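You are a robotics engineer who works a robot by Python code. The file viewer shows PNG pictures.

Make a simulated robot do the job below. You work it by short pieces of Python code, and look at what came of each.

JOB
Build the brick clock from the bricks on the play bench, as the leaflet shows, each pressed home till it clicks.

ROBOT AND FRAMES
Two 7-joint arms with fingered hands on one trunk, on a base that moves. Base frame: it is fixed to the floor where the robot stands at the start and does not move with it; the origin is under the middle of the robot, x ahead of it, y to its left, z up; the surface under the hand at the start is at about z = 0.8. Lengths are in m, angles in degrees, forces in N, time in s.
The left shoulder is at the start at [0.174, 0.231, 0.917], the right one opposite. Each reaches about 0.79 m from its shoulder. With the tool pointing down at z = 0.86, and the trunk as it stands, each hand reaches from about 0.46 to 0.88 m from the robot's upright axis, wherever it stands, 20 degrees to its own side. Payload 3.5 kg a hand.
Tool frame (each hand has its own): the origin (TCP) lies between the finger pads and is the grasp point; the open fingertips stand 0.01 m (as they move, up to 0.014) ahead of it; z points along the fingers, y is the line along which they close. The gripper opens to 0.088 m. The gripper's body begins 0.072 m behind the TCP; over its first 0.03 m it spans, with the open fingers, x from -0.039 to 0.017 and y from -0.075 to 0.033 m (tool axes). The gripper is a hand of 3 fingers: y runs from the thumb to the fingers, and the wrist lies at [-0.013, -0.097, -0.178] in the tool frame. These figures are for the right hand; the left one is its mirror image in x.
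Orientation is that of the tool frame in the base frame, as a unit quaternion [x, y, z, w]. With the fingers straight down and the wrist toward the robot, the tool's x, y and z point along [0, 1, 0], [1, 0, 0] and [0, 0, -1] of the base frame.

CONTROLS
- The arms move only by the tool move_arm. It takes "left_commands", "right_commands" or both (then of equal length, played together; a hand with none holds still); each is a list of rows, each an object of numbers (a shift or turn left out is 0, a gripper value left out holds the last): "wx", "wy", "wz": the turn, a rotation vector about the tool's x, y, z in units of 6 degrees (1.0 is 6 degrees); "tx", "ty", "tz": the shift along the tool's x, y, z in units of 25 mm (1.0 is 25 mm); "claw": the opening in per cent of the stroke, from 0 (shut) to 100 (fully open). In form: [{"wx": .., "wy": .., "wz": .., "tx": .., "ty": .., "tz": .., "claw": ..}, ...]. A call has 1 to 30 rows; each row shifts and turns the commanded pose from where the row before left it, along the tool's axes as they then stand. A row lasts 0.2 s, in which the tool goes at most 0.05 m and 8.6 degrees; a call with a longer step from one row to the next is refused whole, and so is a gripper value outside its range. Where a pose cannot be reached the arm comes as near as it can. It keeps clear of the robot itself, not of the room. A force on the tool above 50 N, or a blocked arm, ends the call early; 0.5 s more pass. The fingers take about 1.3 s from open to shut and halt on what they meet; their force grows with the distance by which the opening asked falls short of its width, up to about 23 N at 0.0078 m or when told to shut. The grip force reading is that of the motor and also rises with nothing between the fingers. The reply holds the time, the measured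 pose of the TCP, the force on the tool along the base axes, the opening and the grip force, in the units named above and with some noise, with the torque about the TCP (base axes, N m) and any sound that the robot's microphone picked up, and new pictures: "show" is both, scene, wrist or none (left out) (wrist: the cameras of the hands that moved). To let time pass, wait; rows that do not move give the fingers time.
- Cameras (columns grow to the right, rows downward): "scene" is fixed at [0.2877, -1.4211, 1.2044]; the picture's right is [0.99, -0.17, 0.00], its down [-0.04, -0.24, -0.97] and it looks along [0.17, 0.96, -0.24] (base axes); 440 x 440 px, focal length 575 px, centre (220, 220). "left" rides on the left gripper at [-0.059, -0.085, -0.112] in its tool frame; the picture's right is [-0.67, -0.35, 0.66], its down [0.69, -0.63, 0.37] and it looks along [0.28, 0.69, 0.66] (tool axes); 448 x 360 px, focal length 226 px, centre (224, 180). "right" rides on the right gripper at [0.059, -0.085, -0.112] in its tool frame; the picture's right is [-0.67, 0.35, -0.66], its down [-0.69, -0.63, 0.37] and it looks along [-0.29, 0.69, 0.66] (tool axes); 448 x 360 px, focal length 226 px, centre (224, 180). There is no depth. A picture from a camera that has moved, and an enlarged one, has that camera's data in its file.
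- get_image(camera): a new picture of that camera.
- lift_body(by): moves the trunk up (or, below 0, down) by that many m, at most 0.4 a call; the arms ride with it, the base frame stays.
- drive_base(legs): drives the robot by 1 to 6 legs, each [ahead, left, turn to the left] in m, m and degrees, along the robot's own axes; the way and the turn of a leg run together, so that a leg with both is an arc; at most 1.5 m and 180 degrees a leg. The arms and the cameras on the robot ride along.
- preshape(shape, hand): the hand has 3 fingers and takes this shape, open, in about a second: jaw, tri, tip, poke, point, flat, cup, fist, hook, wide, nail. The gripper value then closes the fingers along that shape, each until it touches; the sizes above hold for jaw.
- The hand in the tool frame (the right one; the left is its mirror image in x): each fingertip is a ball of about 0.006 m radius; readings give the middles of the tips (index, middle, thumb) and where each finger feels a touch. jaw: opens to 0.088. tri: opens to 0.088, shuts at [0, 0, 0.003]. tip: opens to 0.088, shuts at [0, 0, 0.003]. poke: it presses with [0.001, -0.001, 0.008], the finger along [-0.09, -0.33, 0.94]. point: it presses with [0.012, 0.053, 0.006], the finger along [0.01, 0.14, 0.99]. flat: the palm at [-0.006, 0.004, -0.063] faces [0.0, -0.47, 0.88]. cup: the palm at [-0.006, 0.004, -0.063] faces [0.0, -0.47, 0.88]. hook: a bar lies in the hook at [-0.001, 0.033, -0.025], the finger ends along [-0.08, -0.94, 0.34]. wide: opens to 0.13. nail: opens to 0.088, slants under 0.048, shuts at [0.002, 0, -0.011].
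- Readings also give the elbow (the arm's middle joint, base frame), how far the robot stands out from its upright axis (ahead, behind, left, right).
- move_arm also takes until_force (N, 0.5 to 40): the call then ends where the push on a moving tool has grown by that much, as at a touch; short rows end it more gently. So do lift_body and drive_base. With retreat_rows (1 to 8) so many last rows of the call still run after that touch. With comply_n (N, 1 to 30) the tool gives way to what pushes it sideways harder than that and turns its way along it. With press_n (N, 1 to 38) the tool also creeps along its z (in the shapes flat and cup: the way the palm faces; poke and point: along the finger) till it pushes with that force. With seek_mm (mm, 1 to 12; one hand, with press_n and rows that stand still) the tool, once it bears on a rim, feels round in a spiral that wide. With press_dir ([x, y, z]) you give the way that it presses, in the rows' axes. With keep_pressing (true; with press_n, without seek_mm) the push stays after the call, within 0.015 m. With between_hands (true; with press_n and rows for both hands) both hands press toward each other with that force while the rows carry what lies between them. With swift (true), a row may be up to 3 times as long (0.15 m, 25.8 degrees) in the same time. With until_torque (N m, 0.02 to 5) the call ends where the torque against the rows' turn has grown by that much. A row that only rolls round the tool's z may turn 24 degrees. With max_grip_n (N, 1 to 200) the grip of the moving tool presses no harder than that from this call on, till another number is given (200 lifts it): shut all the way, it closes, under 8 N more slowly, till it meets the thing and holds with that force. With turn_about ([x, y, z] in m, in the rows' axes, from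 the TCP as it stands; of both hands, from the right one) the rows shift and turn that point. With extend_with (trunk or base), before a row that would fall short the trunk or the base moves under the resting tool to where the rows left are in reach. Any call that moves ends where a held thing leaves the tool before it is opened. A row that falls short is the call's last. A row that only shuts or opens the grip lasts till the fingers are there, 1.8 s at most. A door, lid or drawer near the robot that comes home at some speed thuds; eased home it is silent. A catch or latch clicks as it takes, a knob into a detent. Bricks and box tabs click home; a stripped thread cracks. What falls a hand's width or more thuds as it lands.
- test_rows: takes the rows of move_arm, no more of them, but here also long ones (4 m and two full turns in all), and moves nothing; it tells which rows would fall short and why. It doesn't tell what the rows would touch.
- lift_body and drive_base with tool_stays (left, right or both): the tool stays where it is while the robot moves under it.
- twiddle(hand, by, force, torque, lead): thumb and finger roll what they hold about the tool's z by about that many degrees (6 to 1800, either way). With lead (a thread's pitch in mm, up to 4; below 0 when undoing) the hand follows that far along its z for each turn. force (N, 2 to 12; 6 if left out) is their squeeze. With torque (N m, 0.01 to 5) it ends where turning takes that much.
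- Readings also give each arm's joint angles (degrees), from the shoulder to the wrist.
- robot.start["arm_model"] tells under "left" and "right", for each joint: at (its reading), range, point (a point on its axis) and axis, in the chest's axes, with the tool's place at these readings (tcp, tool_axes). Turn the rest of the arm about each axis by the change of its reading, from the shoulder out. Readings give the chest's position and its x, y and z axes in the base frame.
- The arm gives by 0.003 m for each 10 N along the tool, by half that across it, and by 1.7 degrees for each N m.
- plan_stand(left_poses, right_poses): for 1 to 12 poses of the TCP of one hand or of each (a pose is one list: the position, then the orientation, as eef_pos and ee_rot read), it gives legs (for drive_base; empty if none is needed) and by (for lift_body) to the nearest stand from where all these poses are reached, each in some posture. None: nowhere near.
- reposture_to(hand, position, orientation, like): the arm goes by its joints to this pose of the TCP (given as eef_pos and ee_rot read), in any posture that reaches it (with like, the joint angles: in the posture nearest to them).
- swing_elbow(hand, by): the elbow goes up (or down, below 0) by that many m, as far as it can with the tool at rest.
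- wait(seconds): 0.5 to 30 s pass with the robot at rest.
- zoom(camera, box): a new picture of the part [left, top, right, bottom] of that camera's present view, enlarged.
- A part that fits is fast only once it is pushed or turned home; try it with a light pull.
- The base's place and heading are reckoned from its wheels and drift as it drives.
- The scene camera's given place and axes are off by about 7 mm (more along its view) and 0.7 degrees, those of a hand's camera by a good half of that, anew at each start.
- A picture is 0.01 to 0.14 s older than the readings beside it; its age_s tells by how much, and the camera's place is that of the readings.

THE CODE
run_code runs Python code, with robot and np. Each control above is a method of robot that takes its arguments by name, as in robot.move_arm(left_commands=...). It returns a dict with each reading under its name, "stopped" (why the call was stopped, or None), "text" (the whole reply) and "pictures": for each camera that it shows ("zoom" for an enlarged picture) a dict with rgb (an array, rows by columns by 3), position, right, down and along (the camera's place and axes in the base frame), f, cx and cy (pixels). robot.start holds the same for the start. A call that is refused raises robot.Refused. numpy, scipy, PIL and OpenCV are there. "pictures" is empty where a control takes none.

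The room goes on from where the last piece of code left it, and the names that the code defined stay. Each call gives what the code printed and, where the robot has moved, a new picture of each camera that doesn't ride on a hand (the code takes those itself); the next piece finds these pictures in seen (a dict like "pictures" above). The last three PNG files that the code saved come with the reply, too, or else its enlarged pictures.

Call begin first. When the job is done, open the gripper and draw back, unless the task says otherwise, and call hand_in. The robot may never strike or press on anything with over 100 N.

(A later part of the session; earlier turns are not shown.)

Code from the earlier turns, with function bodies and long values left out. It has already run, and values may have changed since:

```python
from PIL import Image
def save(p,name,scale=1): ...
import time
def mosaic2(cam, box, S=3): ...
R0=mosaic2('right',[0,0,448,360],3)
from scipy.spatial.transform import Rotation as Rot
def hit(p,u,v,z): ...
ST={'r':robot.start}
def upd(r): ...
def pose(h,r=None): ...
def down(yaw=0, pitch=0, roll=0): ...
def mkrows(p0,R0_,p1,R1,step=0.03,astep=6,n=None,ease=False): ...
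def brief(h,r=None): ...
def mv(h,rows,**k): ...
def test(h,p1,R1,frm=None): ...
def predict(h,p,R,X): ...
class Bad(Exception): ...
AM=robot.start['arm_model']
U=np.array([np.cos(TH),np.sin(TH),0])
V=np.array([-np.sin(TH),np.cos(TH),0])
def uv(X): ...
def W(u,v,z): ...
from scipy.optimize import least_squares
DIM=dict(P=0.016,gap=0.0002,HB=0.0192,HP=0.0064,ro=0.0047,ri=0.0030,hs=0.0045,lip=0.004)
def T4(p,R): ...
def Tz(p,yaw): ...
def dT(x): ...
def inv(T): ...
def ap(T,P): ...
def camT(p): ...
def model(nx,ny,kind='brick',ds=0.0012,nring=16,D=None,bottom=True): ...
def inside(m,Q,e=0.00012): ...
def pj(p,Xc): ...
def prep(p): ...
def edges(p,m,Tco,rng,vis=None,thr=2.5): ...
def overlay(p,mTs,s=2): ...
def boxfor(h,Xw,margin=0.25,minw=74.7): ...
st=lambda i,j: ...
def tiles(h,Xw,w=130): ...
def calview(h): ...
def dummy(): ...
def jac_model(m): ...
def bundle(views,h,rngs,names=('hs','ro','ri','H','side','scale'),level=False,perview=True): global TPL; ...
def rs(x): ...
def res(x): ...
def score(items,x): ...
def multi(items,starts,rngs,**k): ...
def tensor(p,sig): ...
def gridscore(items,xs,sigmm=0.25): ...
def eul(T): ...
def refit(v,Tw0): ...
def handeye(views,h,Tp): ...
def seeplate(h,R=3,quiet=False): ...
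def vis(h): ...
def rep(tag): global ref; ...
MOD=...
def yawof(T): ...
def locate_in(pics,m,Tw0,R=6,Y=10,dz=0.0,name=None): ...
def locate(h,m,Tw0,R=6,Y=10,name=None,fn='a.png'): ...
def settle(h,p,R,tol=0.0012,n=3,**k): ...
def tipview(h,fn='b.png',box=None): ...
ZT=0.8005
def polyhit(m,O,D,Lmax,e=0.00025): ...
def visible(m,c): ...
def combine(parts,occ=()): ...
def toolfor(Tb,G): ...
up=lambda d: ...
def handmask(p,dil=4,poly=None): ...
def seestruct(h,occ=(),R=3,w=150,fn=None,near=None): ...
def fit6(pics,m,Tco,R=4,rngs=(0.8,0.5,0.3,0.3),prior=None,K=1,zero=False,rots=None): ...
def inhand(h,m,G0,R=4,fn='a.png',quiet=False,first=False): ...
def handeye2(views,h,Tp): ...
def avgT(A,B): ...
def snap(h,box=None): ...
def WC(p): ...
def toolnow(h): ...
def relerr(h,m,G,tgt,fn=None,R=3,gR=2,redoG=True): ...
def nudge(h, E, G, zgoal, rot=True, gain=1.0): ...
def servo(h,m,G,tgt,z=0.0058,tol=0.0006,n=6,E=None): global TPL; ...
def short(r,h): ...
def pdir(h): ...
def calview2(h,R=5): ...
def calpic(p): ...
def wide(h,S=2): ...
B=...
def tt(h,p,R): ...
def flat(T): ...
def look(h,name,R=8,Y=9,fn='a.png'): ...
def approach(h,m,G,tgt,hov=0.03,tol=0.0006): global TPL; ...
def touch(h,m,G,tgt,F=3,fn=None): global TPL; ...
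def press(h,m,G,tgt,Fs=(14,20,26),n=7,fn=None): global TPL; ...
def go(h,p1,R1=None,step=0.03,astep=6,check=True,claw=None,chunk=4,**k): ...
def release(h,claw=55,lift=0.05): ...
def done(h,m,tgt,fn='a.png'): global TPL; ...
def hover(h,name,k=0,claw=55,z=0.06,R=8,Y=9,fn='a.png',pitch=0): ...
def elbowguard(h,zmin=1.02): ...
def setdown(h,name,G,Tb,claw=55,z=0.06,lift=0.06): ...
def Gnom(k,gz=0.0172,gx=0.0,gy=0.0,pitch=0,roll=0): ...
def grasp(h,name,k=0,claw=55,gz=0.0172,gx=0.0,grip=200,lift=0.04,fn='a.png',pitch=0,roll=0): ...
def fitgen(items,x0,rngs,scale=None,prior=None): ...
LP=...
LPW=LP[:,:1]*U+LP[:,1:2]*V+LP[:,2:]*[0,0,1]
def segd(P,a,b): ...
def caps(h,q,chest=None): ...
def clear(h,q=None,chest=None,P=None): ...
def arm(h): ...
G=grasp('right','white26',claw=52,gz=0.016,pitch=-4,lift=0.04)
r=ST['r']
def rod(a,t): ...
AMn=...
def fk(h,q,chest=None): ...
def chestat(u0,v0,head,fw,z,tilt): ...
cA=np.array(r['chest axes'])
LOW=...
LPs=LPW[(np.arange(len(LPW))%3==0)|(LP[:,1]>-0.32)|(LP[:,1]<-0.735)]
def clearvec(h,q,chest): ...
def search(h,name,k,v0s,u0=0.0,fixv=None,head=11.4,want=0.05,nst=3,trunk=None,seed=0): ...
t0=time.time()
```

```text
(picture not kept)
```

```python
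xs=search('right','slopeB',-1,[-0.65,-0.75],nst=2)
xs=search('right','slopeB',-1,[-0.65,-0.75],nst=2,u0=0.02)
for v0 in(-0.34,):
  for u0 in (0,0.02):
    search('left','black22',0,[v0],fixv=v0,u0=u0,nst=1);search('left','black22',-1,[v0],fixv=v0,u0=u0,nst=1)
    search('left','black24',0,[v0],fixv=v0,u0=u0,nst=1);search('left','black24',-1,[v0],fixv=v0,u0=u0,nst=1)
S1=mosaic2('scene',[0,230,220,440],3);save(S1,'a.png')
```

```text
right slopeB k -1 cost 2.9 poserr 0.1 v0 -0.731 pitch/roll [-10.  35.] q [129.  30. -88.  45. 100. -39.  70.] clr 0.036 (('fore', np.float64(0.047)), ('fing', np.float64(0.021))) elbow [ 0.49 -0.94  0.93]
right slopeB k -1 cost 2.7 poserr 0.1 v0 -0.751 pitch/roll [-9. 33.] q [130.  29. -88.  50.  93. -43.  80.] clr 0.036 (('fore', np.float64(0.047)), ('fing', np.float64(0.021))) elbow [ 0.51 -0.95  0.94]
left black22 k 0 cost 0.5 poserr 0.0 v0 -0.340 pitch/roll [  2. -24.] q [ 143.   43. -111.   65.  111.  -54.   97.] clr 0.048 (('fore', np.float64(0.048)), ('fing', np.float64(0.059))) elbow [ 0.46 -0.07  1.01]
left black22 k -1 cost 0.2 poserr 0.0 v0 -0.340 pitch/roll [-0. 10.] q [132.  30. -89.  25. 152. -79. -34.] clr 0.045 (('fore', np.float64(0.089)), ('fing', np.float64(0.081))) elbow [ 0.48 -0.13  0.95]
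left black24 k 0 cost 1.7 poserr 0.0 v0 -0.340 pitch/roll [  0. -43.] q [130.  35. -91.  54. 115. -38.  71.] clr 0.045 (('fore', np.float64(0.047)), ('palm', np.float64(0.054))) elbow [ 0.48 -0.1   0.95]
left black24 k -1 cost 1.9 poserr 0.1 v0 -0.340 pitch/roll [-11.  27.] q [126.  26. -72.  35. 136. -59. -54.] clr 0.043 (('fore', np.float64(0.044)), ('fing', np.float64(0.092))) elbow [ 0.49 -0.14  0.92]
left black22 k 0 cost 0.5 poserr 0.0 v0 -0.340 pitch/roll [  2. -24.] q [ 144.   46. -109.   72.  107.  -56.  102.] clr 0.048 (('fore', np.float64(0.048)), ('fing', np.float64(0.059))) elbow [ 0.48 -0.06  1.02]
left black22 k -1 cost 0.1 poserr 0.0 v0 -0.340 pitch/roll [0. 3.] q [131.  30. -82.  25. 151. -87. -27.] clr 0.045 (('fore', np.float64(0.099)), ('wrist', np.float64(0.068))) elbow [ 0.5  -0.13  0.95]
left black24 k 0 cost 1.5 poserr 0.0 v0 -0.340 pitch/roll [  1. -41.] q [132.  38. -92.  62. 108. -40.  80.] clr 0.045 (('fore', np.float64(0.047)), ('palm', np.float64(0.054))) elbow [ 0.5  -0.09  0.96]
left black24 k -1 cost 1.2 poserr 0.0 v0 -0.340 pitch/roll [-8. 22.] q [128.  26. -75.  36. 139. -65. -49.] clr 0.044 (('fore', np.float64(0.046)), ('flange', np.float64(0.09))) elbow [ 0.5  -0.14  0.93]
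at 275 s; pictures: a.png
```

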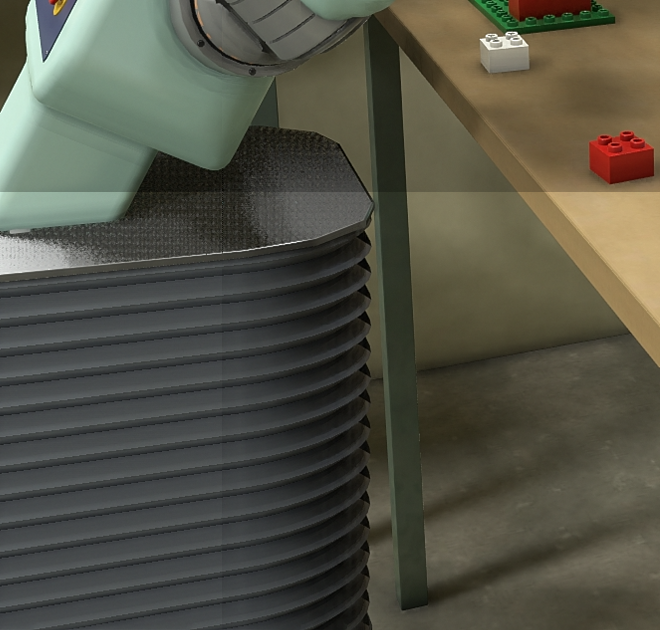

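```python
for c in ((0.42,-0.32,1.02,0),(0.42,-0.30,1.02,-20),(0.40,-0.36,1.02,-20),(0.44,-0.25,1.04,11)):
    print(c,end=' ');tt('right',W(*c[:3]),down(c[3]))
dummy()
```

```text
(0.42, -0.32, 1.02, 0) right [ 0.473 -0.234  1.02 ] right hand would fall short: row 6 (row 6: joint 1, 5 at its end (1 is at the shoulder); short by 0.03 m and 2.0 degrees; another posture of the arm reaches the last pose; with extend_with the robot looks for a place from which the rows are in reach)
(0.42, -0.3, 1.02, -20) right [ 0.47  -0.214  1.02 ] right hand would fall short: row 5, 6 (row 5: joint 1, 5 at its end (1 is at the shoulder); short by 0.035 m and 5.0 degrees; another posture of the arm reaches the last pose; with extend_with the robot looks for a place from which the rows are in reach)
(0.4, -0.36, 1.02, -20) right [ 0.461 -0.277  1.02 ] right hand would fall short: row 5, 6, 7 (row 5: joint 1, 5 at its end (1 is at the shoulder); short by 0.025 m and 3.0 degrees; another posture of the arm reaches the last pose; with extend_with the robot looks for a place from which the rows are in reach)
(0.44, -0.25, 1.04, 11) right [ 0.48  -0.161  1.04 ] every row is in reach
at 275 s; pictures: scene, a.png
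```

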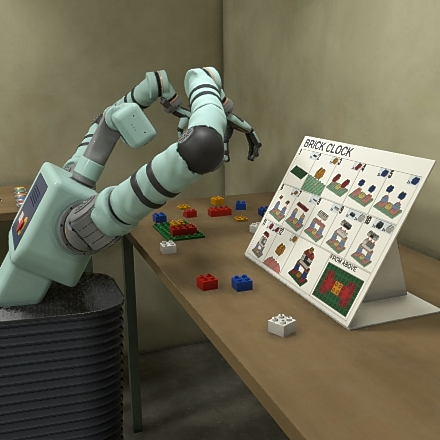

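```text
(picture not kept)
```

```python
go('right',W(0.47,-0.22,1.06),down(11));arm('right')
r=ST['r'];ch=(np.array(r['chest position'])-0.34*V,np.array(r['chest axes']));print(clear('right',chest=ch),clear('left',chest=ch))
r=upd(robot.drive_base(legs=[[0,-0.34,0]]));print(r['stopped'],r['robot x, y, heading'],uv([*r['robot x, y, heading'][:2],0]));arm('right');arm('left');brief('left')
upd(robot.wait(seconds=0.5))
old={k:B[k][1].copy() for k in B}
look('left','rp',R=14,Y=6,fn='b.png');look('left','whiteA',R=14,Y=12,fn='a.png');print(old['rp'][:3,3],old['whiteA'][:3,3])
```

```text
right [168.0, 87.0, -72.7, 108.5, 161.7, -140.9, 114.3] elbow [ 0.304 -0.447  1.06 ] j6 [ 0.368 -0.234  1.242] leaflet/wall fing 0.143 palm 0.388
(('fing', np.float64(0.111)), ('palm', np.float64(0.388))) (('palm', np.float64(0.18)), ('palm', np.float64(0.309)))
None [0.0627, -0.3308, 11.1] [-0.0016 -0.3367  0.    ]
   right [168.0, 87.0, -72.7, 108.5, 161.7, -140.9, 114.4] elbow [ 0.3   -0.786  1.063] j6 [ 0.367 -0.571  1.239] leaflet/wall fing 0.110 palm 0.389
   left [155.0, 86.6, -75.3, 109.6, 137.4, -118.7, 97.1] elbow [0.326 0.12  1.039] j6 [ 0.446 -0.105  1.176] leaflet/wall palm 0.182 palm 0.308
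left t=280.5 [ 0.562  -0.0097  0.9972] ypr [10.9 -0.3 -0.1] F [0.4, -0.2, 0.7] op 0.0478 gf 0.0 stop: None 
loc rp [ 0.7375 -0.0614  0.8002] uv [ 0.7122 -0.201 ] yaw 12.8 n 863 inl 0.58
loc whiteA [ 0.6213 -0.0181  0.8019] uv [ 0.6065 -0.1363] yaw 30.5 n 300 inl 0.89
[ 0.7404 -0.0663  0.8005] [ 0.622  -0.018   0.8005]
at 282 s; pictures: scene, b.png, a.png
```

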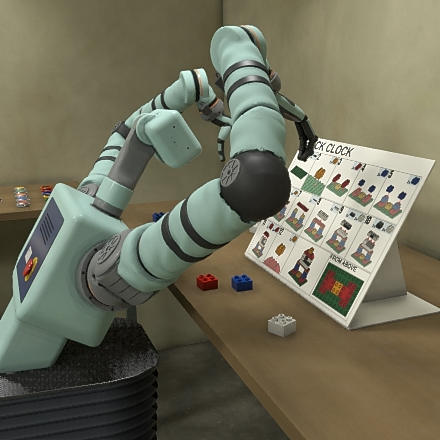

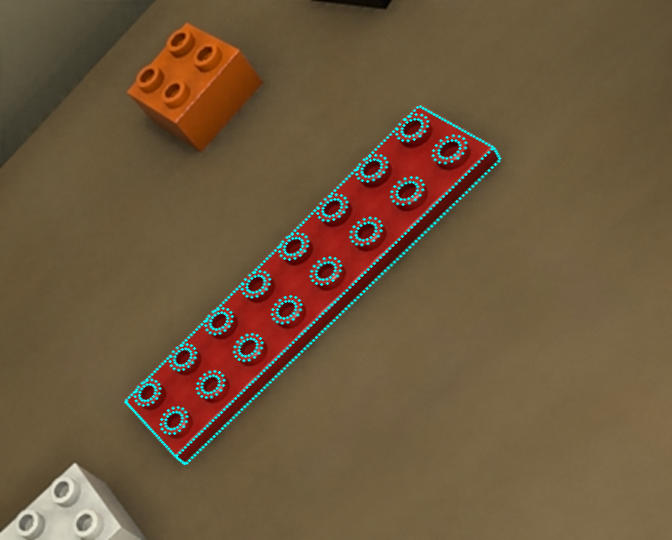

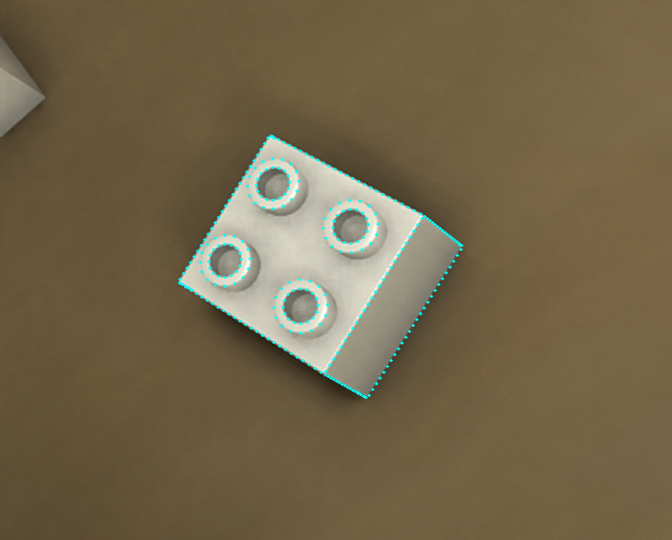

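```python
def gosafe(h,p1,R1,claw=None,lim=0.025):
    p0,R0_=pose(h);p1=np.array(p1,float)
    t=test(h,p1,R1)
    if 'every row is in reach' not in t['text']: raise Bad('NOT REACHABLE '+t['text'])
    rows=mkrows(p0,R0_,p1,R1,0.015,3.5);mn=1
    if claw is not None:
        for x in rows: x['claw']=claw
    for i in range(0,len(rows),2):
        r=mv(h,rows[i:i+2])
        if r['stopped']: brief(h);raise Bad(r['stopped'])
        c=clear(h);mn=min(mn,c[0][1])
        if r[h+'_elbow'][2]<0.93 and i%4==0: elbowguard(h)
        if c[0][1]<lim or c[1][1]<0.008: arm(h);raise Bad('too near')
    arm(h);return mn
gosafe('left',W(0.68,-0.20,0.93),down(20,0,-20),claw=55)
gosafe('left',W(0.78,-0.275,0.875),down(28,0,-25))
look('left','black22',R=8,Y=6,fn='a.png');look('left','black24',R=12,Y=9,fn='b.png')
save(snap('left'),'c.png',2)
```

```text
left [136.7, 72.0, -73.3, 96.1, 111.9, -89.9, 100.5] elbow [0.403 0.073 1.002] j6 [ 0.568 -0.145  1.097] leaflet/wall cam 0.071 fing 0.180
   left [131.1, 51.7, -75.4, 73.5, 97.3, -80.0, 103.5] elbow [ 0.464 -0.014  0.974] j6 [ 0.656 -0.219  1.036] leaflet/wall cam 0.042 fing 0.082
loc black22 [ 0.8367 -0.1384  0.8003] uv [ 0.7949 -0.2955] yaw 28.1 n 312 inl 0.94
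loc black24 [ 0.8644 -0.246   0.8004] uv [ 0.8016 -0.4064] yaw 9.8 n 441 inl 0.56
at 293 s; pictures: scene, a.png, b.png, c.png
```

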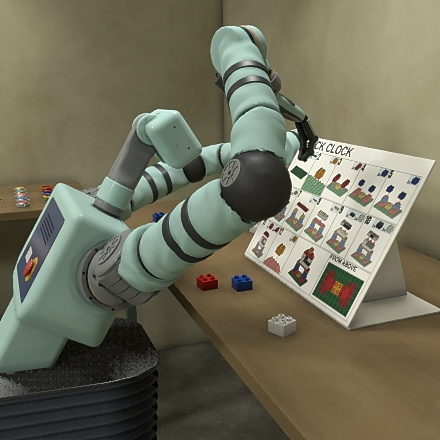

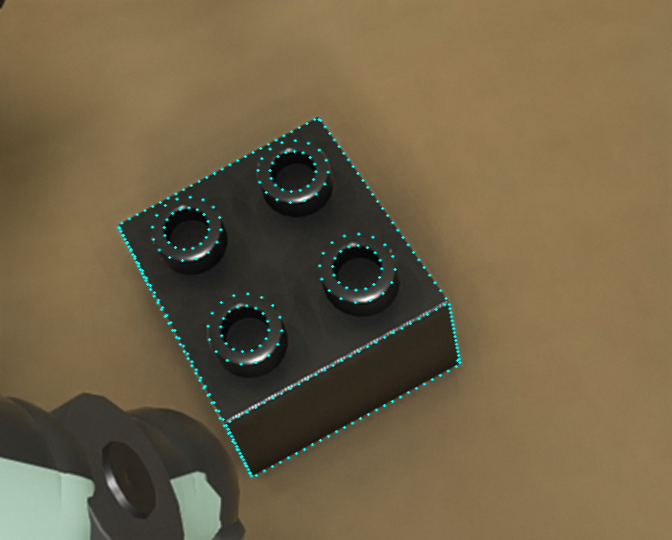

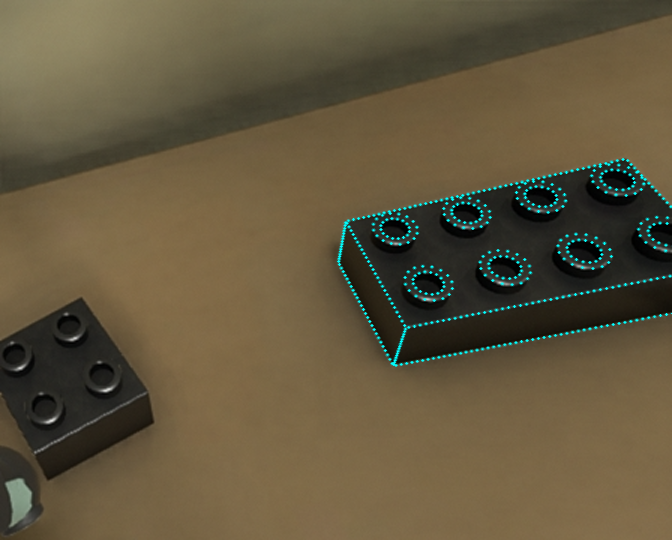

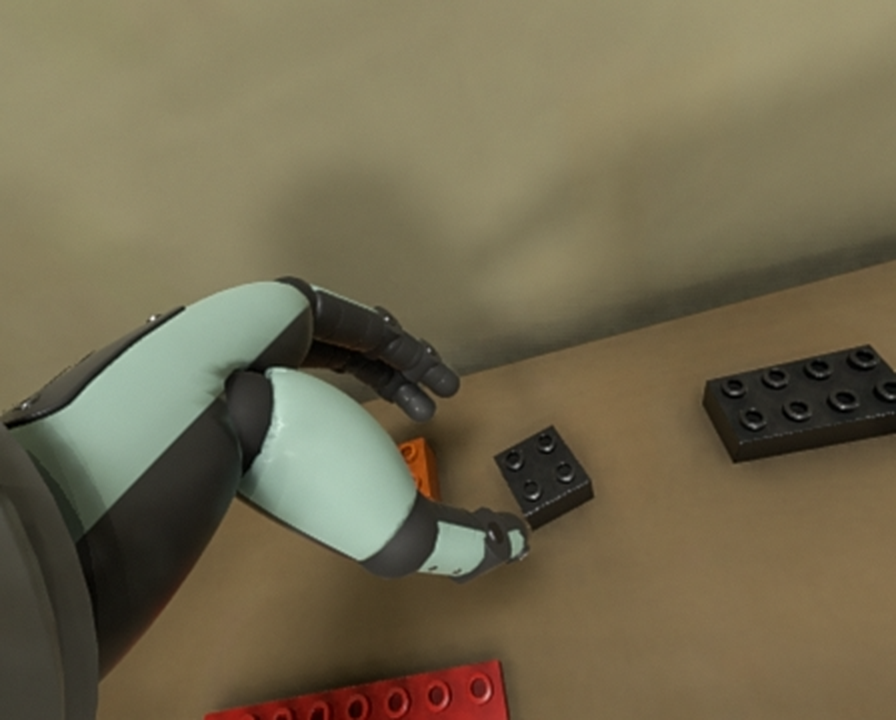

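```python
LP0=LPW.copy();LPW=LP0+0.006*V
upd(robot.swing_elbow(hand='left',by=0.04));arm('left')
p,R=toolfor(B['black22'][1],Gnom(0,0.016,roll=-26));gosafe('left',p+[0,0,0.032],R)
G=grasp('left','black22',claw=55,gz=0.016,roll=-26,lift=0.05)
```

```text
left [141.5, 52.4, -94.6, 73.5, 104.3, -67.6, 101.2] elbow [ 0.449 -0.02   1.006] j6 [ 0.658 -0.22   1.033] leaflet/wall cam 0.040 fing 0.081
   left [140.8, 48.0, -96.5, 69.3, 102.9, -64.1, 101.5] elbow [ 0.462 -0.041  1.002] j6 [ 0.67  -0.239  1.013] leaflet/wall fore 0.032 fing 0.067
loc black22 [ 0.8373 -0.1383  0.7996] uv [ 0.7955 -0.2955] yaw 28.2 n 192 inl 0.99
loc black22 [ 0.8375 -0.1384  0.8004] uv [ 0.7957 -0.2957] yaw 28.2 n 170 inl 0.99
loc black22 [ 0.8362 -0.138   0.8001] uv [ 0.7945 -0.295 ] yaw 28.1 n 166 inl 0.99
left t=302.5 [ 0.8367 -0.1377  0.8167] ypr [ 25.6 -11.9 -23.3] F [-0.3, -0.2, 0.2] op 0.0227 gf 23.1 stop: None 
   left [137.7, 48.0, -97.4, 71.8, 97.8, -60.6, 104.2] elbow [ 0.464 -0.041  0.99 ] j6 [ 0.671 -0.24   0.976] leaflet/wall fore 0.042 fing 0.066
left t=305.3 [ 0.8354 -0.1383  0.8653] ypr [ 25.6 -11.9 -23.3] F [-0.8, 0.3, -1.3] op 0.0224 gf 22.7 stop: None 
    left_mean force: [0.26, 0.5, -0.25] | left_ft_torque: [0.04, -0.01, 0.02] | left_fingertips: [[-0.0065, 0.0181, 0.0029], [0.009, 0.018, 0.0023], [0.0003, -0.0196, 0.0022]] | left_touch: [[-0.0061, 0.0151, 0.0031], [0.0091, 0.0144, 0.0032], [0.0, -0.0165, 0.0014]]
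inhand [ 6.8 -0.9 14. ] rot [ 0.92 25.73 -0.09] n 174 inl 1.00 score 149
at 305 s; pictures: scene, a.png
```

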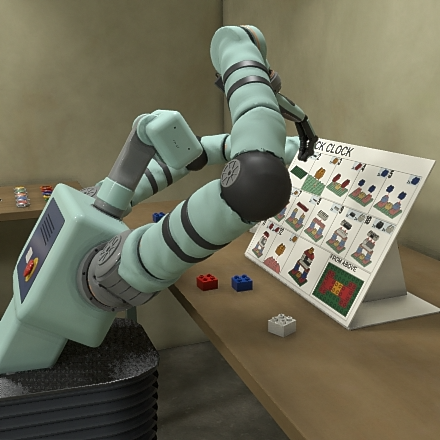

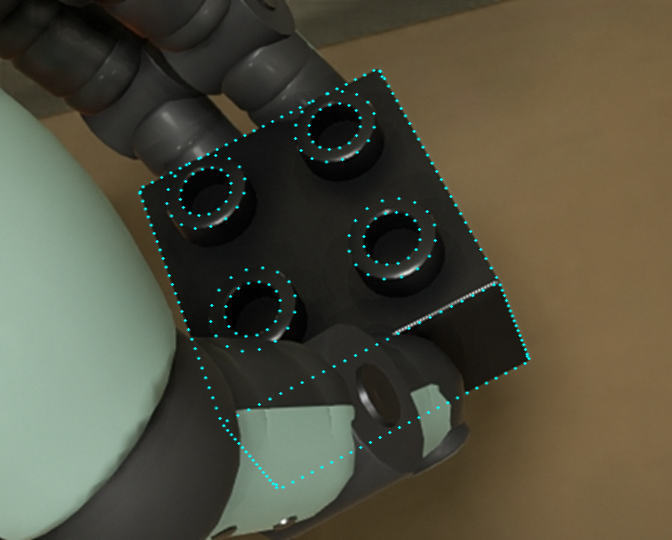

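```python
gosafe('left',W(0.76,-0.24,0.88),pose('left')[1])
gosafe('left',*toolfor(Tz(W(0.62,-0.21,ZT+0.07),11),G))
setdown('left','black22',G,Tz(W(0.495,-0.23,ZT),11),z=0.05);look('left','black22',R=3,Y=3)
```

```text
left [143.3, 60.7, -95.6, 82.4, 104.1, -67.2, 102.4] elbow [0.428 0.02  1.02 ] j6 [ 0.637 -0.183  1.039] leaflet/wall cam 0.042 fing 0.101
   left [147.8, 83.3, -92.7, 114.4, 109.7, -66.6, 96.0] elbow [0.358 0.11  1.019] j6 [ 0.519 -0.125  1.044] leaflet/wall thumb 0.091 palm 0.236
   left [150.7, 91.5, -87.9, 141.5, 106.0, -72.9, 120.0] elbow [0.32  0.137 1.015] j6 [ 0.394 -0.14   1.023] leaflet/wall fing 0.069 palm 0.360
left t=318.2 [ 0.5304 -0.1339  0.8165] ypr [ 10.9  -5.  -25.1] F [-1.1, -0.3, 1.6] op 0.0218 gf 23.3 stop: stopped in row 8 (left hand): the force on the tool changed by as much as was asked; the commanded pose now lies on the row's line, as far along as the tool got 
   left [91.7, 74.2, -29.5, 144.5, 105.5, -105.2, 131.8] elbow [0.384 0.124 0.877] j6 [ 0.392 -0.144  0.975] leaflet/wall fing 0.067 palm 0.363
left t=320.1 [ 0.5307 -0.1337  0.8166] ypr [ 10.9  -5.  -25.1] F [0.4, -0.3, 0.2] op 0.0471 gf 0.1 stop: None 
left t=321.7 [ 0.5313 -0.1324  0.8766] ypr [ 10.9  -5.  -25.1] F [-0.6, 0.2, -0.2] op 0.0477 gf 0.1 stop: None 
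loc black22 [ 0.5294 -0.1321  0.8001] uv [ 0.4944 -0.2306] yaw 11.0 n 160 inl 0.97
at 322 s; pictures: scene, a.png
```

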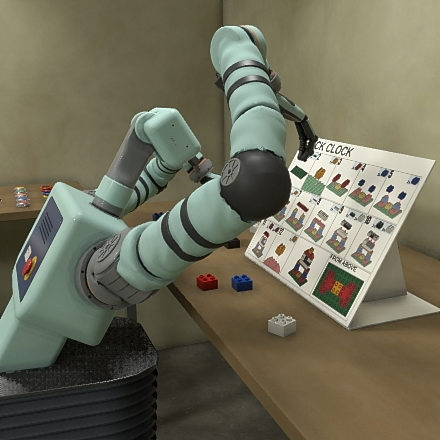

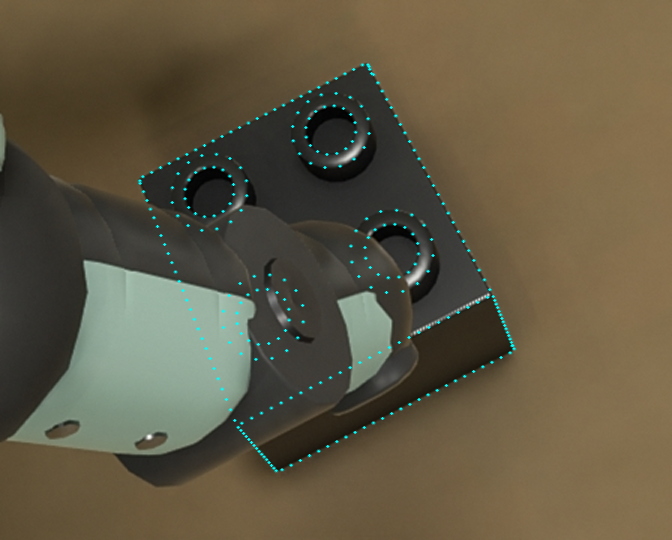

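```python
arm('left')
upd(robot.swing_elbow(hand='left',by=0.12));arm('left')
gosafe('left',W(0.56,-0.17,0.96),down(11,0,-10))
S1=mosaic2('scene',[130,180,276,300],3);save(S1,'a.png')
```

```text
left [104.4, 76.2, -30.2, 138.8, 117.8, -108.0, 131.9] elbow [0.388 0.12  0.92 ] j6 [ 0.392 -0.144  1.035] leaflet/wall fing 0.067 palm 0.363
   left [159.3, 90.5, -95.6, 140.2, 108.2, -71.6, 119.1] elbow [0.313 0.13  1.032] j6 [ 0.393 -0.144  1.034] leaflet/wall fing 0.067 palm 0.362
   left [153.5, 85.3, -80.0, 114.8, 128.9, -100.1, 99.3] elbow [0.334 0.113 1.036] j6 [ 0.456 -0.126  1.136] leaflet/wall fing 0.125 palm 0.299
at 329 s; pictures: scene, a.png
```

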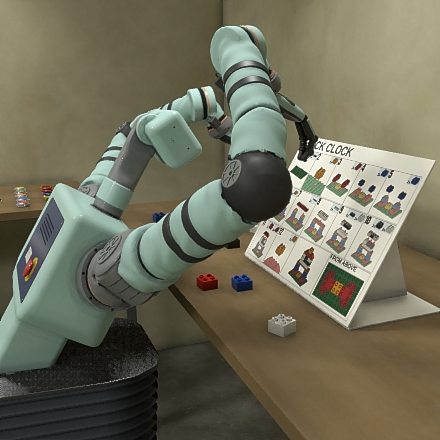

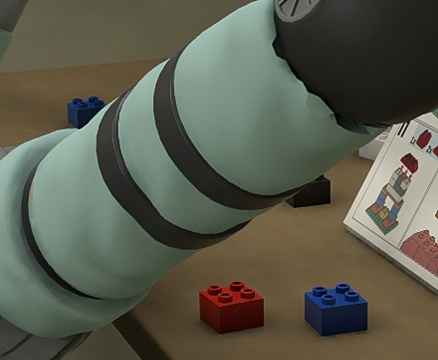

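```python
OFF=[0,0]
def Gnom(k,gz=0.0172,gx=0.0,gy=0.0,pitch=0,roll=0):
    return T4([gx,gy,0],np.eye(3))@inv(T4([OFF[0],OFF[1],gz],down(90*k,pitch,roll)))
OFF=[0,0.014]
gosafe('left',W(0.74,-0.22,0.90),down(10,0,-38),claw=55)
gosafe('left',W(0.80,-0.31,0.87),down(10,0,-40))
p,R=toolfor(B['black24'][1],Gnom(0,0.0155,roll=-40));gosafe('left',p+[0,0,0.032],R,lim=0.02)
look('left','black24',R=5,Y=3)
```

```text
left [127.2, 69.8, -73.7, 83.0, 116.6, -60.7, 73.0] elbow [0.42  0.069 0.969] j6 [ 0.64  -0.1    1.038] leaflet/wall cam 0.093 palm 0.117
   left [126.0, 49.6, -73.5, 62.5, 111.5, -56.1, 69.5] elbow [ 0.472 -0.019  0.945] j6 [ 0.699 -0.185  1.003] leaflet/wall cam 0.068 palm 0.058
   left [128.0, 37.6, -77.1, 54.7, 107.3, -52.2, 74.0] elbow [ 0.485 -0.082  0.942] j6 [ 0.703 -0.266  0.983] leaflet/wall fore 0.041 palm 0.054
loc black24 [ 0.8634 -0.2461  0.8   ] uv [ 0.8005 -0.4064] yaw 9.8 n 294 inl 0.99
at 342 s; pictures: scene, a.png
```

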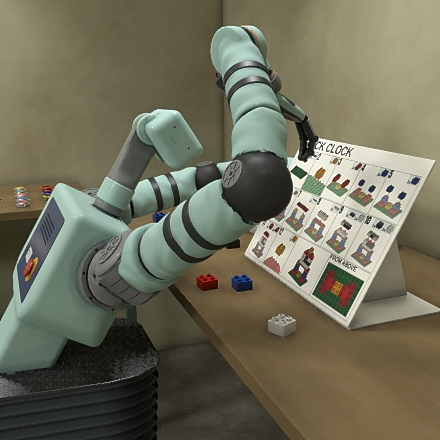

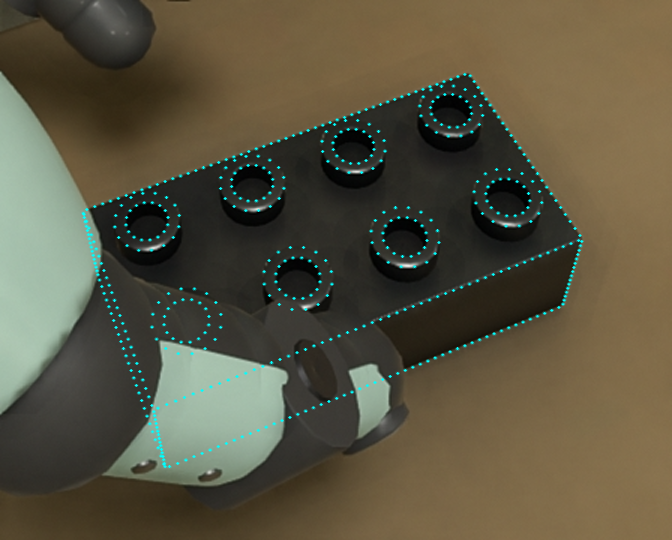

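```python
upd(robot.swing_elbow(hand='left',by=0.02));arm('left')
G=grasp('left','black24',claw=55,gz=0.016,roll=-38,lift=0.04)
```

```text
left [132.9, 38.2, -88.6, 54.8, 115.9, -45.9, 71.0] elbow [ 0.478 -0.082  0.963] j6 [ 0.703 -0.267  0.982] leaflet/wall fore 0.040 palm 0.054
loc black24 [ 0.8642 -0.2467  0.7997] uv [ 0.8013 -0.407 ] yaw 9.9 n 308 inl 0.99
loc black24 [ 0.8649 -0.2456  0.8   ] uv [ 0.8022 -0.4061] yaw 9.7 n 339 inl 0.98
loc black24 [ 0.8643 -0.245   0.7999] uv [ 0.8017 -0.4054] yaw 9.8 n 334 inl 0.97
left t=349.6 [ 0.8618 -0.2315  0.816 ] ypr [  7.7  -5.7 -37.4] F [-0.4, -0.1, 0.6] op 0.0222 gf 23.5 stop: None 
   left [130.9, 37.3, -89.9, 55.8, 112.3, -44.2, 71.7] elbow [ 0.481 -0.088  0.953] j6 [ 0.703 -0.272  0.954] leaflet/wall fore 0.045 palm 0.055
left t=352.0 [ 0.8602 -0.2327  0.8562] ypr [  7.7  -5.7 -37.4] F [1.2, -0.6, 0.6] op 0.0221 gf 23.2 stop: None 
    left_mean force: [0.21, -0.05, -0.43] | left_ft_torque: [0.0, -0.01, 0.0] | left_fingertips: [[-0.0037, 0.018, 0.0034], [0.0092, 0.0182, 0.0027], [0.001, -0.0208, 0.0018]] | left_touch: [[-0.0032, 0.0136, 0.0029], [0.0089, 0.0142, 0.0031], [0.0013, -0.0168, 0.0018]]
inhand [-0.5 -1.  20.5] rot [-0.88 -6.65 -1.13] n 340 inl 0.96 score 255
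at 352 s; pictures: scene, a.png
```

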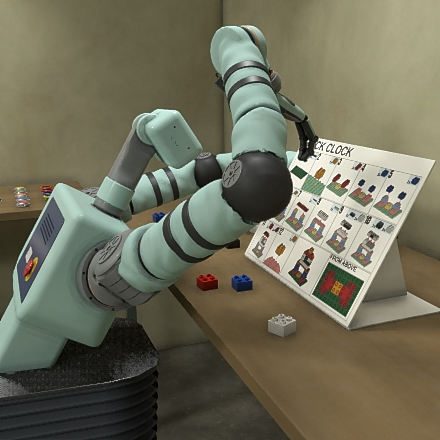

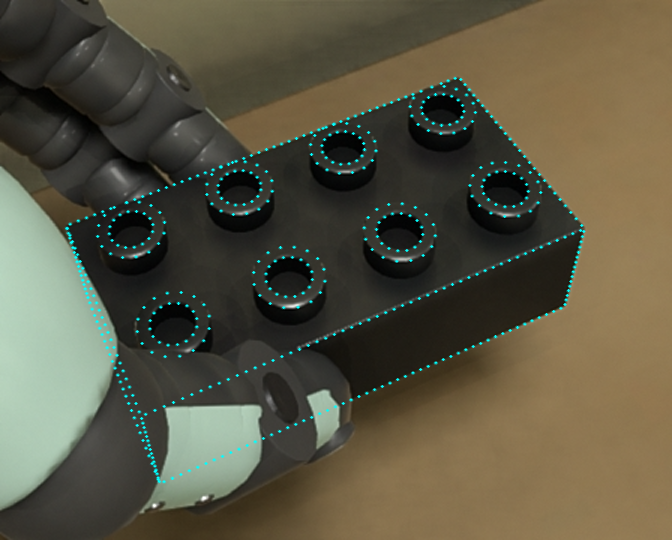

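```python
OFF=[0,0]
def setdown(h,name,G,Tb,claw=55,z=0.06,lift=0.06):
    gosafe(h,*toolfor(up(z)@Tb,G))
    elbowguard(h);gosafe(h,*toolfor(up(0.025)@Tb,G))
    elbowguard(h);go(h,*toolfor(up(0.007)@Tb,G),step=0.01);arm(h)
    if ST['r'][h+'_elbow'][2]<0.92: raise Bad('elbow low')
    d=np.array(pdir(h))*0.05
    r=mv(h,[dict(tx=float(d[0]),ty=float(d[1]),tz=float(d[2]))]*11,until_force=2.5);brief(h);arm(h)
    if not r['stopped']: raise Bad('no touch')
    B[name][1]=flat(toolnow(h)@G)
    release(h,claw=claw,lift=lift)
R=pose('left')[1]
gosafe('left',W(0.80,-0.31,0.875),R);gosafe('left',W(0.74,-0.22,0.88),R)
setdown('left','black24',G,Tz(W(0.598,-0.225,ZT),11),z=0.055);look('left','black24',R=3,Y=3)
```

```text
left [133.4, 50.1, -86.1, 61.2, 120.6, -52.4, 65.4] elbow [ 0.466 -0.023  0.973] j6 [ 0.701 -0.189  1.013] leaflet/wall cam 0.064 palm 0.057
   left [134.2, 71.7, -87.5, 85.6, 119.3, -50.9, 68.9] elbow [0.41  0.073 0.987] j6 [ 0.639 -0.101  1.018] leaflet/wall cam 0.093 palm 0.119
   left [139.8, 91.3, -90.0, 121.9, 104.5, -49.9, 93.5] elbow [0.334 0.14  0.99 ] j6 [ 0.502 -0.091  1.006] leaflet/wall thumb 0.088 palm 0.256
   left [136.2, 91.7, -90.9, 124.4, 98.0, -46.3, 95.7] elbow [0.332 0.142 0.982] j6 [ 0.5   -0.09   0.978] leaflet/wall thumb 0.091 palm 0.258
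   left [133.6, 91.5, -91.4, 125.2, 93.5, -43.9, 96.9] elbow [0.334 0.142 0.979] j6 [ 0.501 -0.09   0.96 ] leaflet/wall thumb 0.095 palm 0.256
left t=366.8 [ 0.63   -0.0935  0.8157] ypr [  7.7  -5.9 -37.9] F [-0.1, -0.9, 3.3] op 0.022 gf 22.7 stop: stopped in row 8 (left hand): the force on the tool changed by as much as was asked; the commanded pose now lies on the row's line, as far along as the tool got 
   left [132.4, 91.0, -92.7, 125.2, 90.8, -42.0, 97.5] elbow [0.339 0.144 0.978] j6 [ 0.502 -0.091  0.951] leaflet/wall thumb 0.095 palm 0.256
left t=369.0 [ 0.6298 -0.0937  0.8159] ypr [  7.7  -5.9 -37.9] F [0.9, 0.7, 0.4] op 0.0521 gf 0.0 stop: None 
left t=370.6 [ 0.6287 -0.0931  0.8767] ypr [  7.7  -5.8 -37.8] F [0.2, 0.2, -0.4] op 0.0481 gf 0.2 stop: None 
loc black24 [ 0.6301 -0.1069  0.8003] uv [ 0.5982 -0.2251] yaw 12.4 n 243 inl 0.95
at 371 s; pictures: scene, a.png
```

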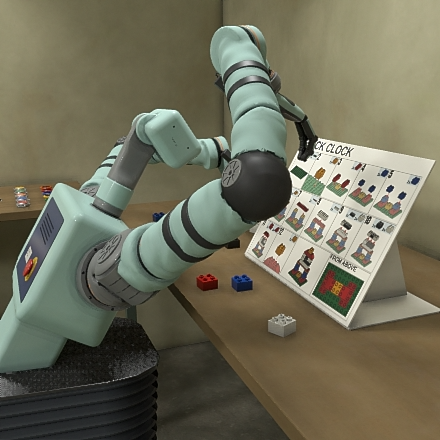

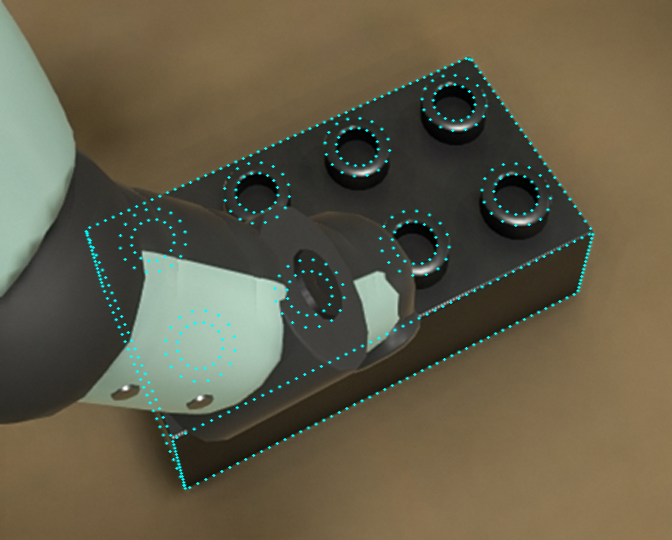

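```python
gosafe('left',W(0.55,-0.15,0.97),down(11,0,-10));gosafe('left',W(0.48,-0.117,1.06),down(11))
for o in ((11,0,-30),(-10,0,-25),(-20,0,-10)):
    tt('right',W(0.50,-0.62,1.08),down(*o))
print(uv(hit(R0,1145,972,0.8)),uv(hit(R0,1270,1052,0.8)),uv(hit(R0,1030,900,0.8)))
WR=wide('right');save(WR,'a.png')
```

```text
left [152.4, 87.7, -76.3, 114.2, 132.4, -104.5, 98.9] elbow [0.328 0.122 1.032] j6 [ 0.449 -0.109  1.147] leaflet/wall fing 0.144 palm 0.306
   left [166.8, 85.4, -72.6, 107.0, 158.9, -138.7, 111.9] elbow [0.307 0.115 1.067] j6 [ 0.377 -0.104  1.241] leaflet/wall fing 0.211 palm 0.378
right [ 0.609 -0.513  1.08 ] right hand would fall short: row 2, 3, 4 (row 2: joint 1, 5 at its end (1 is at the shoulder); short by 0.016 m and 7.0 degrees; another posture of the arm reaches the last pose; with extend_with the robot looks for a place from which the rows are in reach)
right [ 0.609 -0.513  1.08 ] right hand would fall short: row 1, 2, 3, 4, 5 (row 1: joint 1, 5 at its end (1 is at the shoulder); short by 0.005 m and 2.0 degrees; the last pose is in reach with the trunk moved by 0.05 m; with extend_with the robot looks for a place from which the rows are in reach)
right [ 0.609 -0.513  1.08 ] right hand would fall short: row 2, 3, 4, 5 (row 2: joint 1, 5 at its end (1 is at the shoulder); short by 0.015 m and 7.0 degrees; another posture of the arm reaches the last pose; with extend_with the robot looks for a place from which the rows are in reach)
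[ 0.6786 -1.4067  0.8   ] [ 0.6829 -1.8732  0.8   ] [ 0.674  -1.1025  0.8   ]
at 379 s; pictures: scene, a.png
```

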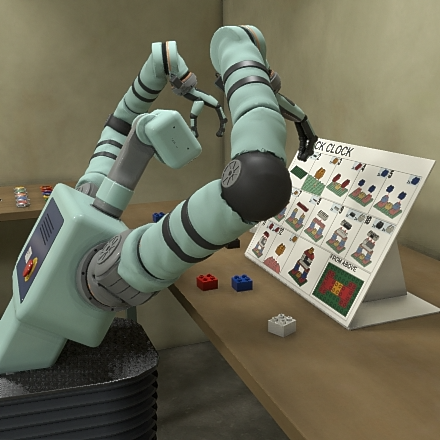

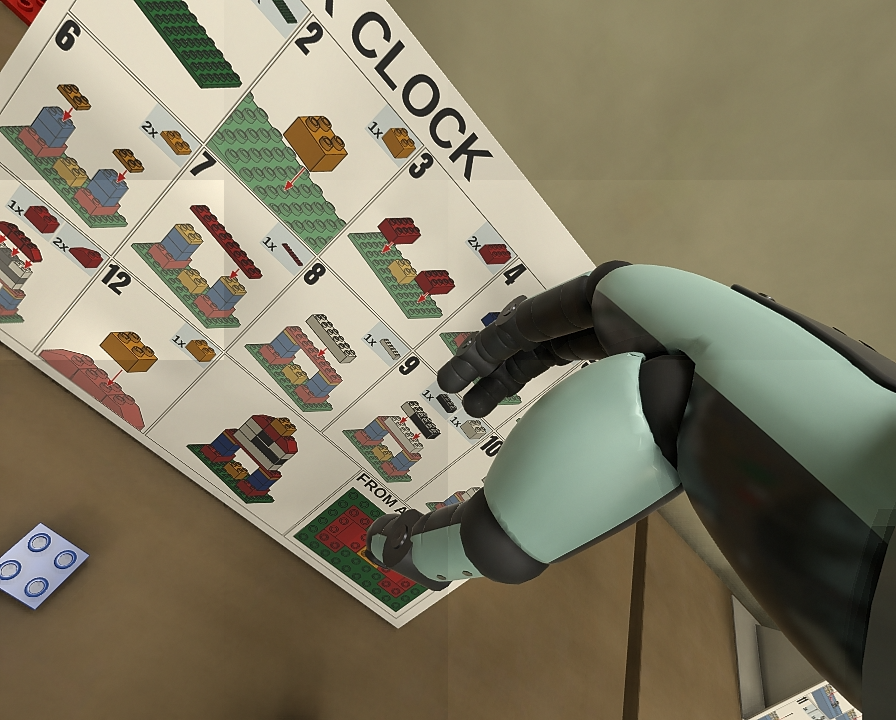

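```python
r=ST['r'];ch=(np.array(r['chest position'])-0.39*V,np.array(r['chest axes']));print(clear('right',chest=ch),clear('left',chest=ch))
r=upd(robot.drive_base(legs=[[0,-0.39,0]]));print(r['stopped'],r['robot x, y, heading'],uv([*r['robot x, y, heading'][:2],0]));arm('right');arm('left')
gosafe('right',W(0.60,-0.92,0.99),down(11,0,15),claw=52)
upd(robot.wait(seconds=0.5));WR=wide('right');WL=wide('left')
Image.fromarray(np.hstack([WL['rgb'],WR['rgb']])).save('a.png')
```

```text
(('fing', np.float64(0.232)), ('palm', np.float64(0.389))) (('fing', np.float64(0.102)), ('palm', np.float64(0.378)))
None [0.1403, -0.7042, 11.1] [ 0.0034 -0.718   0.    ]
   right [167.3, 86.8, -71.6, 108.3, 162.2, -141.8, 115.1] elbow [ 0.305 -1.168  1.063] j6 [ 0.37  -0.953  1.241] leaflet/wall fing 0.226 palm 0.386
   left [166.9, 85.5, -72.6, 107.1, 159.0, -138.7, 111.9] elbow [ 0.306 -0.272  1.064] j6 [ 0.378 -0.488  1.241] leaflet/wall fing 0.102 palm 0.378
   right [137.1, 84.8, -59.8, 102.3, 130.8, -107.6, 92.6] elbow [ 0.358 -1.171  1.004] j6 [ 0.498 -0.977  1.162] leaflet/wall fing 0.172 palm 0.257
at 387 s; pictures: scene, a.png
```

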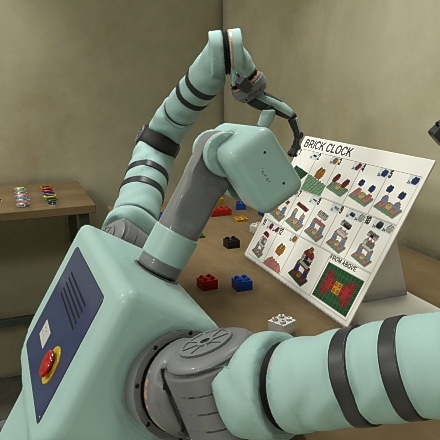

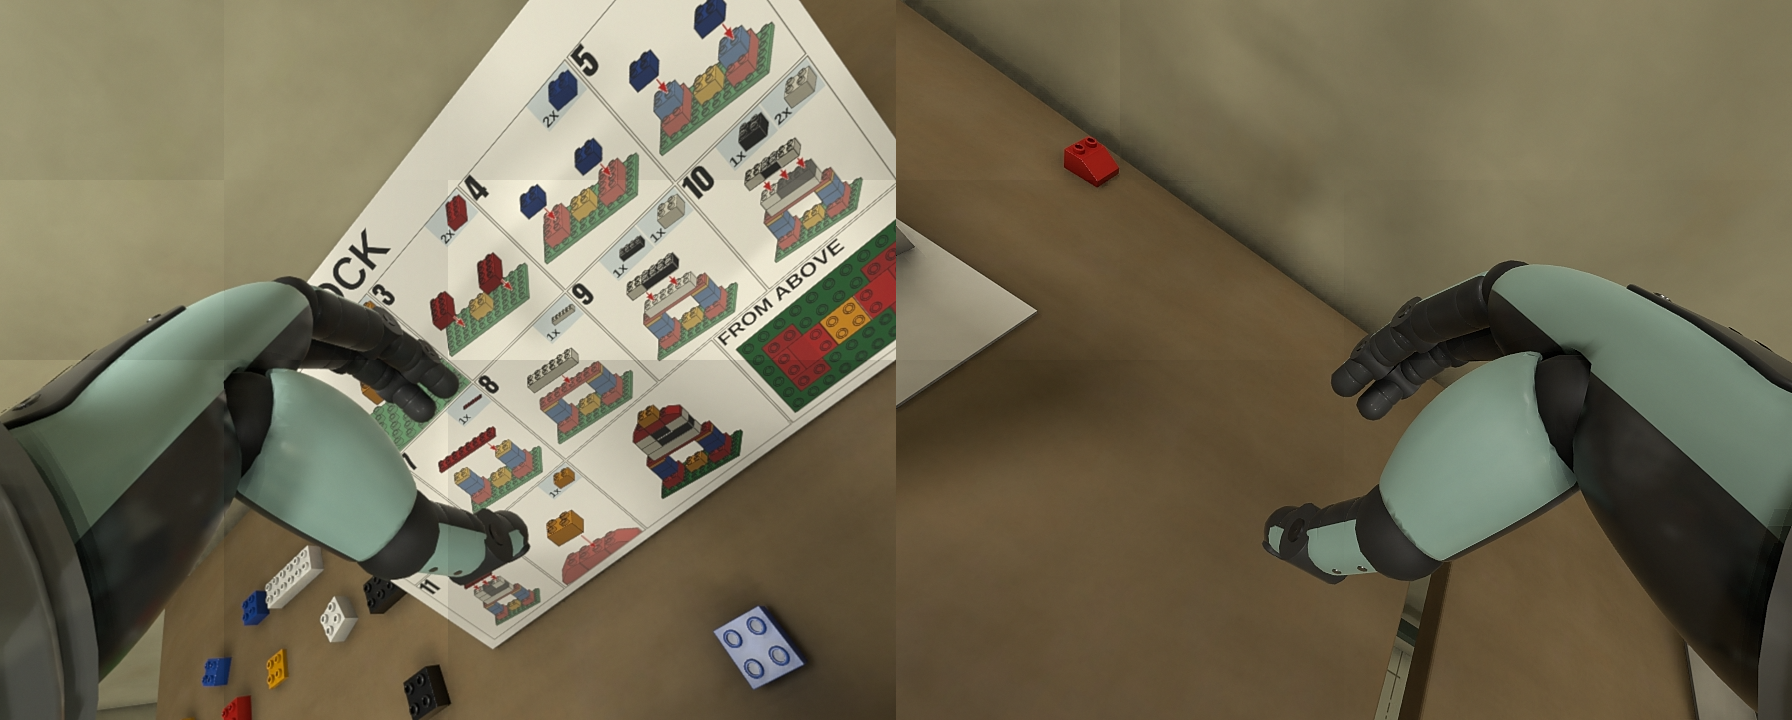

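```python
c=calpic(WR)
print('stand corner',uv(hit(c,140,311,ZT+0.003)),'edge',uv(hit(c,100,70,ZT)),uv(hit(c,440,315,ZT)),'slope',hit(c,194,162,ZT+0.011),uv(hit(c,194,162,ZT+0.011)))
c=calpic(WL);print('leaflet BL',uv(hit(c,494,646,ZT+0.006)))
X=hit(calpic(WR),194,162,ZT+0.011)
B['slopeB'][1]=Tz([X[0],X[1],ZT],-79)
look('right','slopeB',R=9,Y=30)
```

```text
stand corner [ 0.6858 -0.7284  0.8035] edge [ 0.8736 -0.5097  0.8005] [ 0.8685 -0.9055  0.8005] slope [ 0.9407 -0.4751  0.8115] [ 0.8328 -0.6458  0.8115]
leaflet BL [ 0.4946 -0.3127  0.8065]
loc slopeB [ 0.9439 -0.4746  0.8012] uv [ 0.836 -0.646] yaw -73.3 n 211 inl 0.76
at 388 s; pictures: scene, a.png
```

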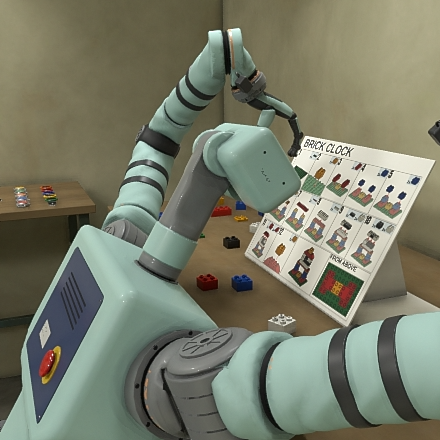

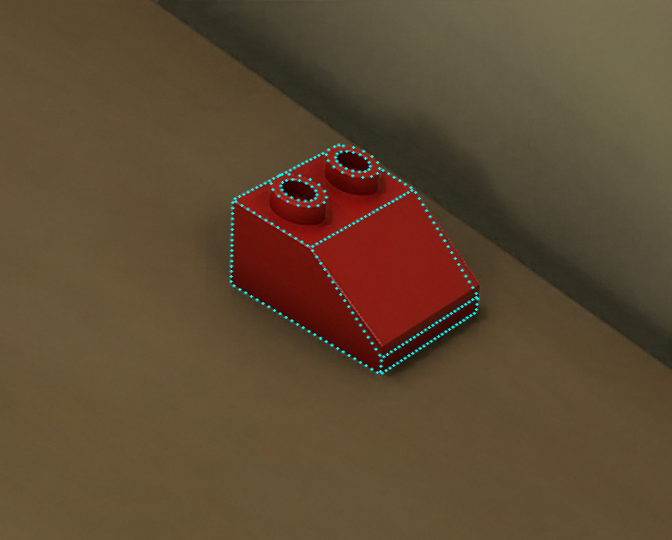

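```python
DIM['lip']=0.0064;MOD['slope']=model(2,2,'slope')
LPW=LP0+0.008*V;LPs=LPW[(np.arange(len(LPW))%3==0)|(LP[:,1]>-0.32)|(LP[:,1]<-0.735)]
look('right','slopeB',R=3,Y=3,fn=None)
x=search('right','slopeB',1,[-0.718],fixv=-0.718,u0=0.003,head=11.1,nst=1)
gosafe('right',W(0.74,-0.84,0.90),down(14,-5,36),claw=52)
gosafe('right',W(0.81,-0.74,0.87),down(16,-5,38))
look('right','slopeB',R=4,Y=3)
p,R=toolfor(B['slopeB'][1],Gnom(1,0.016,pitch=-5,roll=38));tt('right',p,R)
```

```text
loc slopeB [ 0.944  -0.4745  0.8012] uv [ 0.8361 -0.6459] yaw -73.4 n 243 inl 0.71
right slopeB k 1 cost 3.0 poserr 0.2 v0 -0.718 pitch/roll [-11.  30.] q [129.  29. -86.  43. 104. -41.  59.] clr 0.035 (('fore', np.float64(0.047)), ('fing', np.float64(0.021))) elbow [ 0.49 -0.93  0.93]
elbow up right 0.9282 -> 1.0435 None
   right [152.8, 71.4, -114.9, 86.5, 131.7, -36.4, 53.8] elbow [ 0.39  -1.115  1.044] j6 [ 0.633 -0.96   1.033] leaflet/wall cam 0.109 palm 0.120
   right [139.7, 50.3, -103.0, 61.8, 134.0, -37.4, 49.5] elbow [ 0.459 -1.025  0.996] j6 [ 0.708 -0.87   0.996] leaflet/wall cam 0.078 palm 0.048
loc slopeB [ 0.943  -0.476   0.7996] uv [ 0.8348 -0.6472] yaw -73.4 n 246 inl 0.86
right [ 0.943 -0.476  0.816] every row is in reach
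at 401 s; pictures: scene, a.png
```

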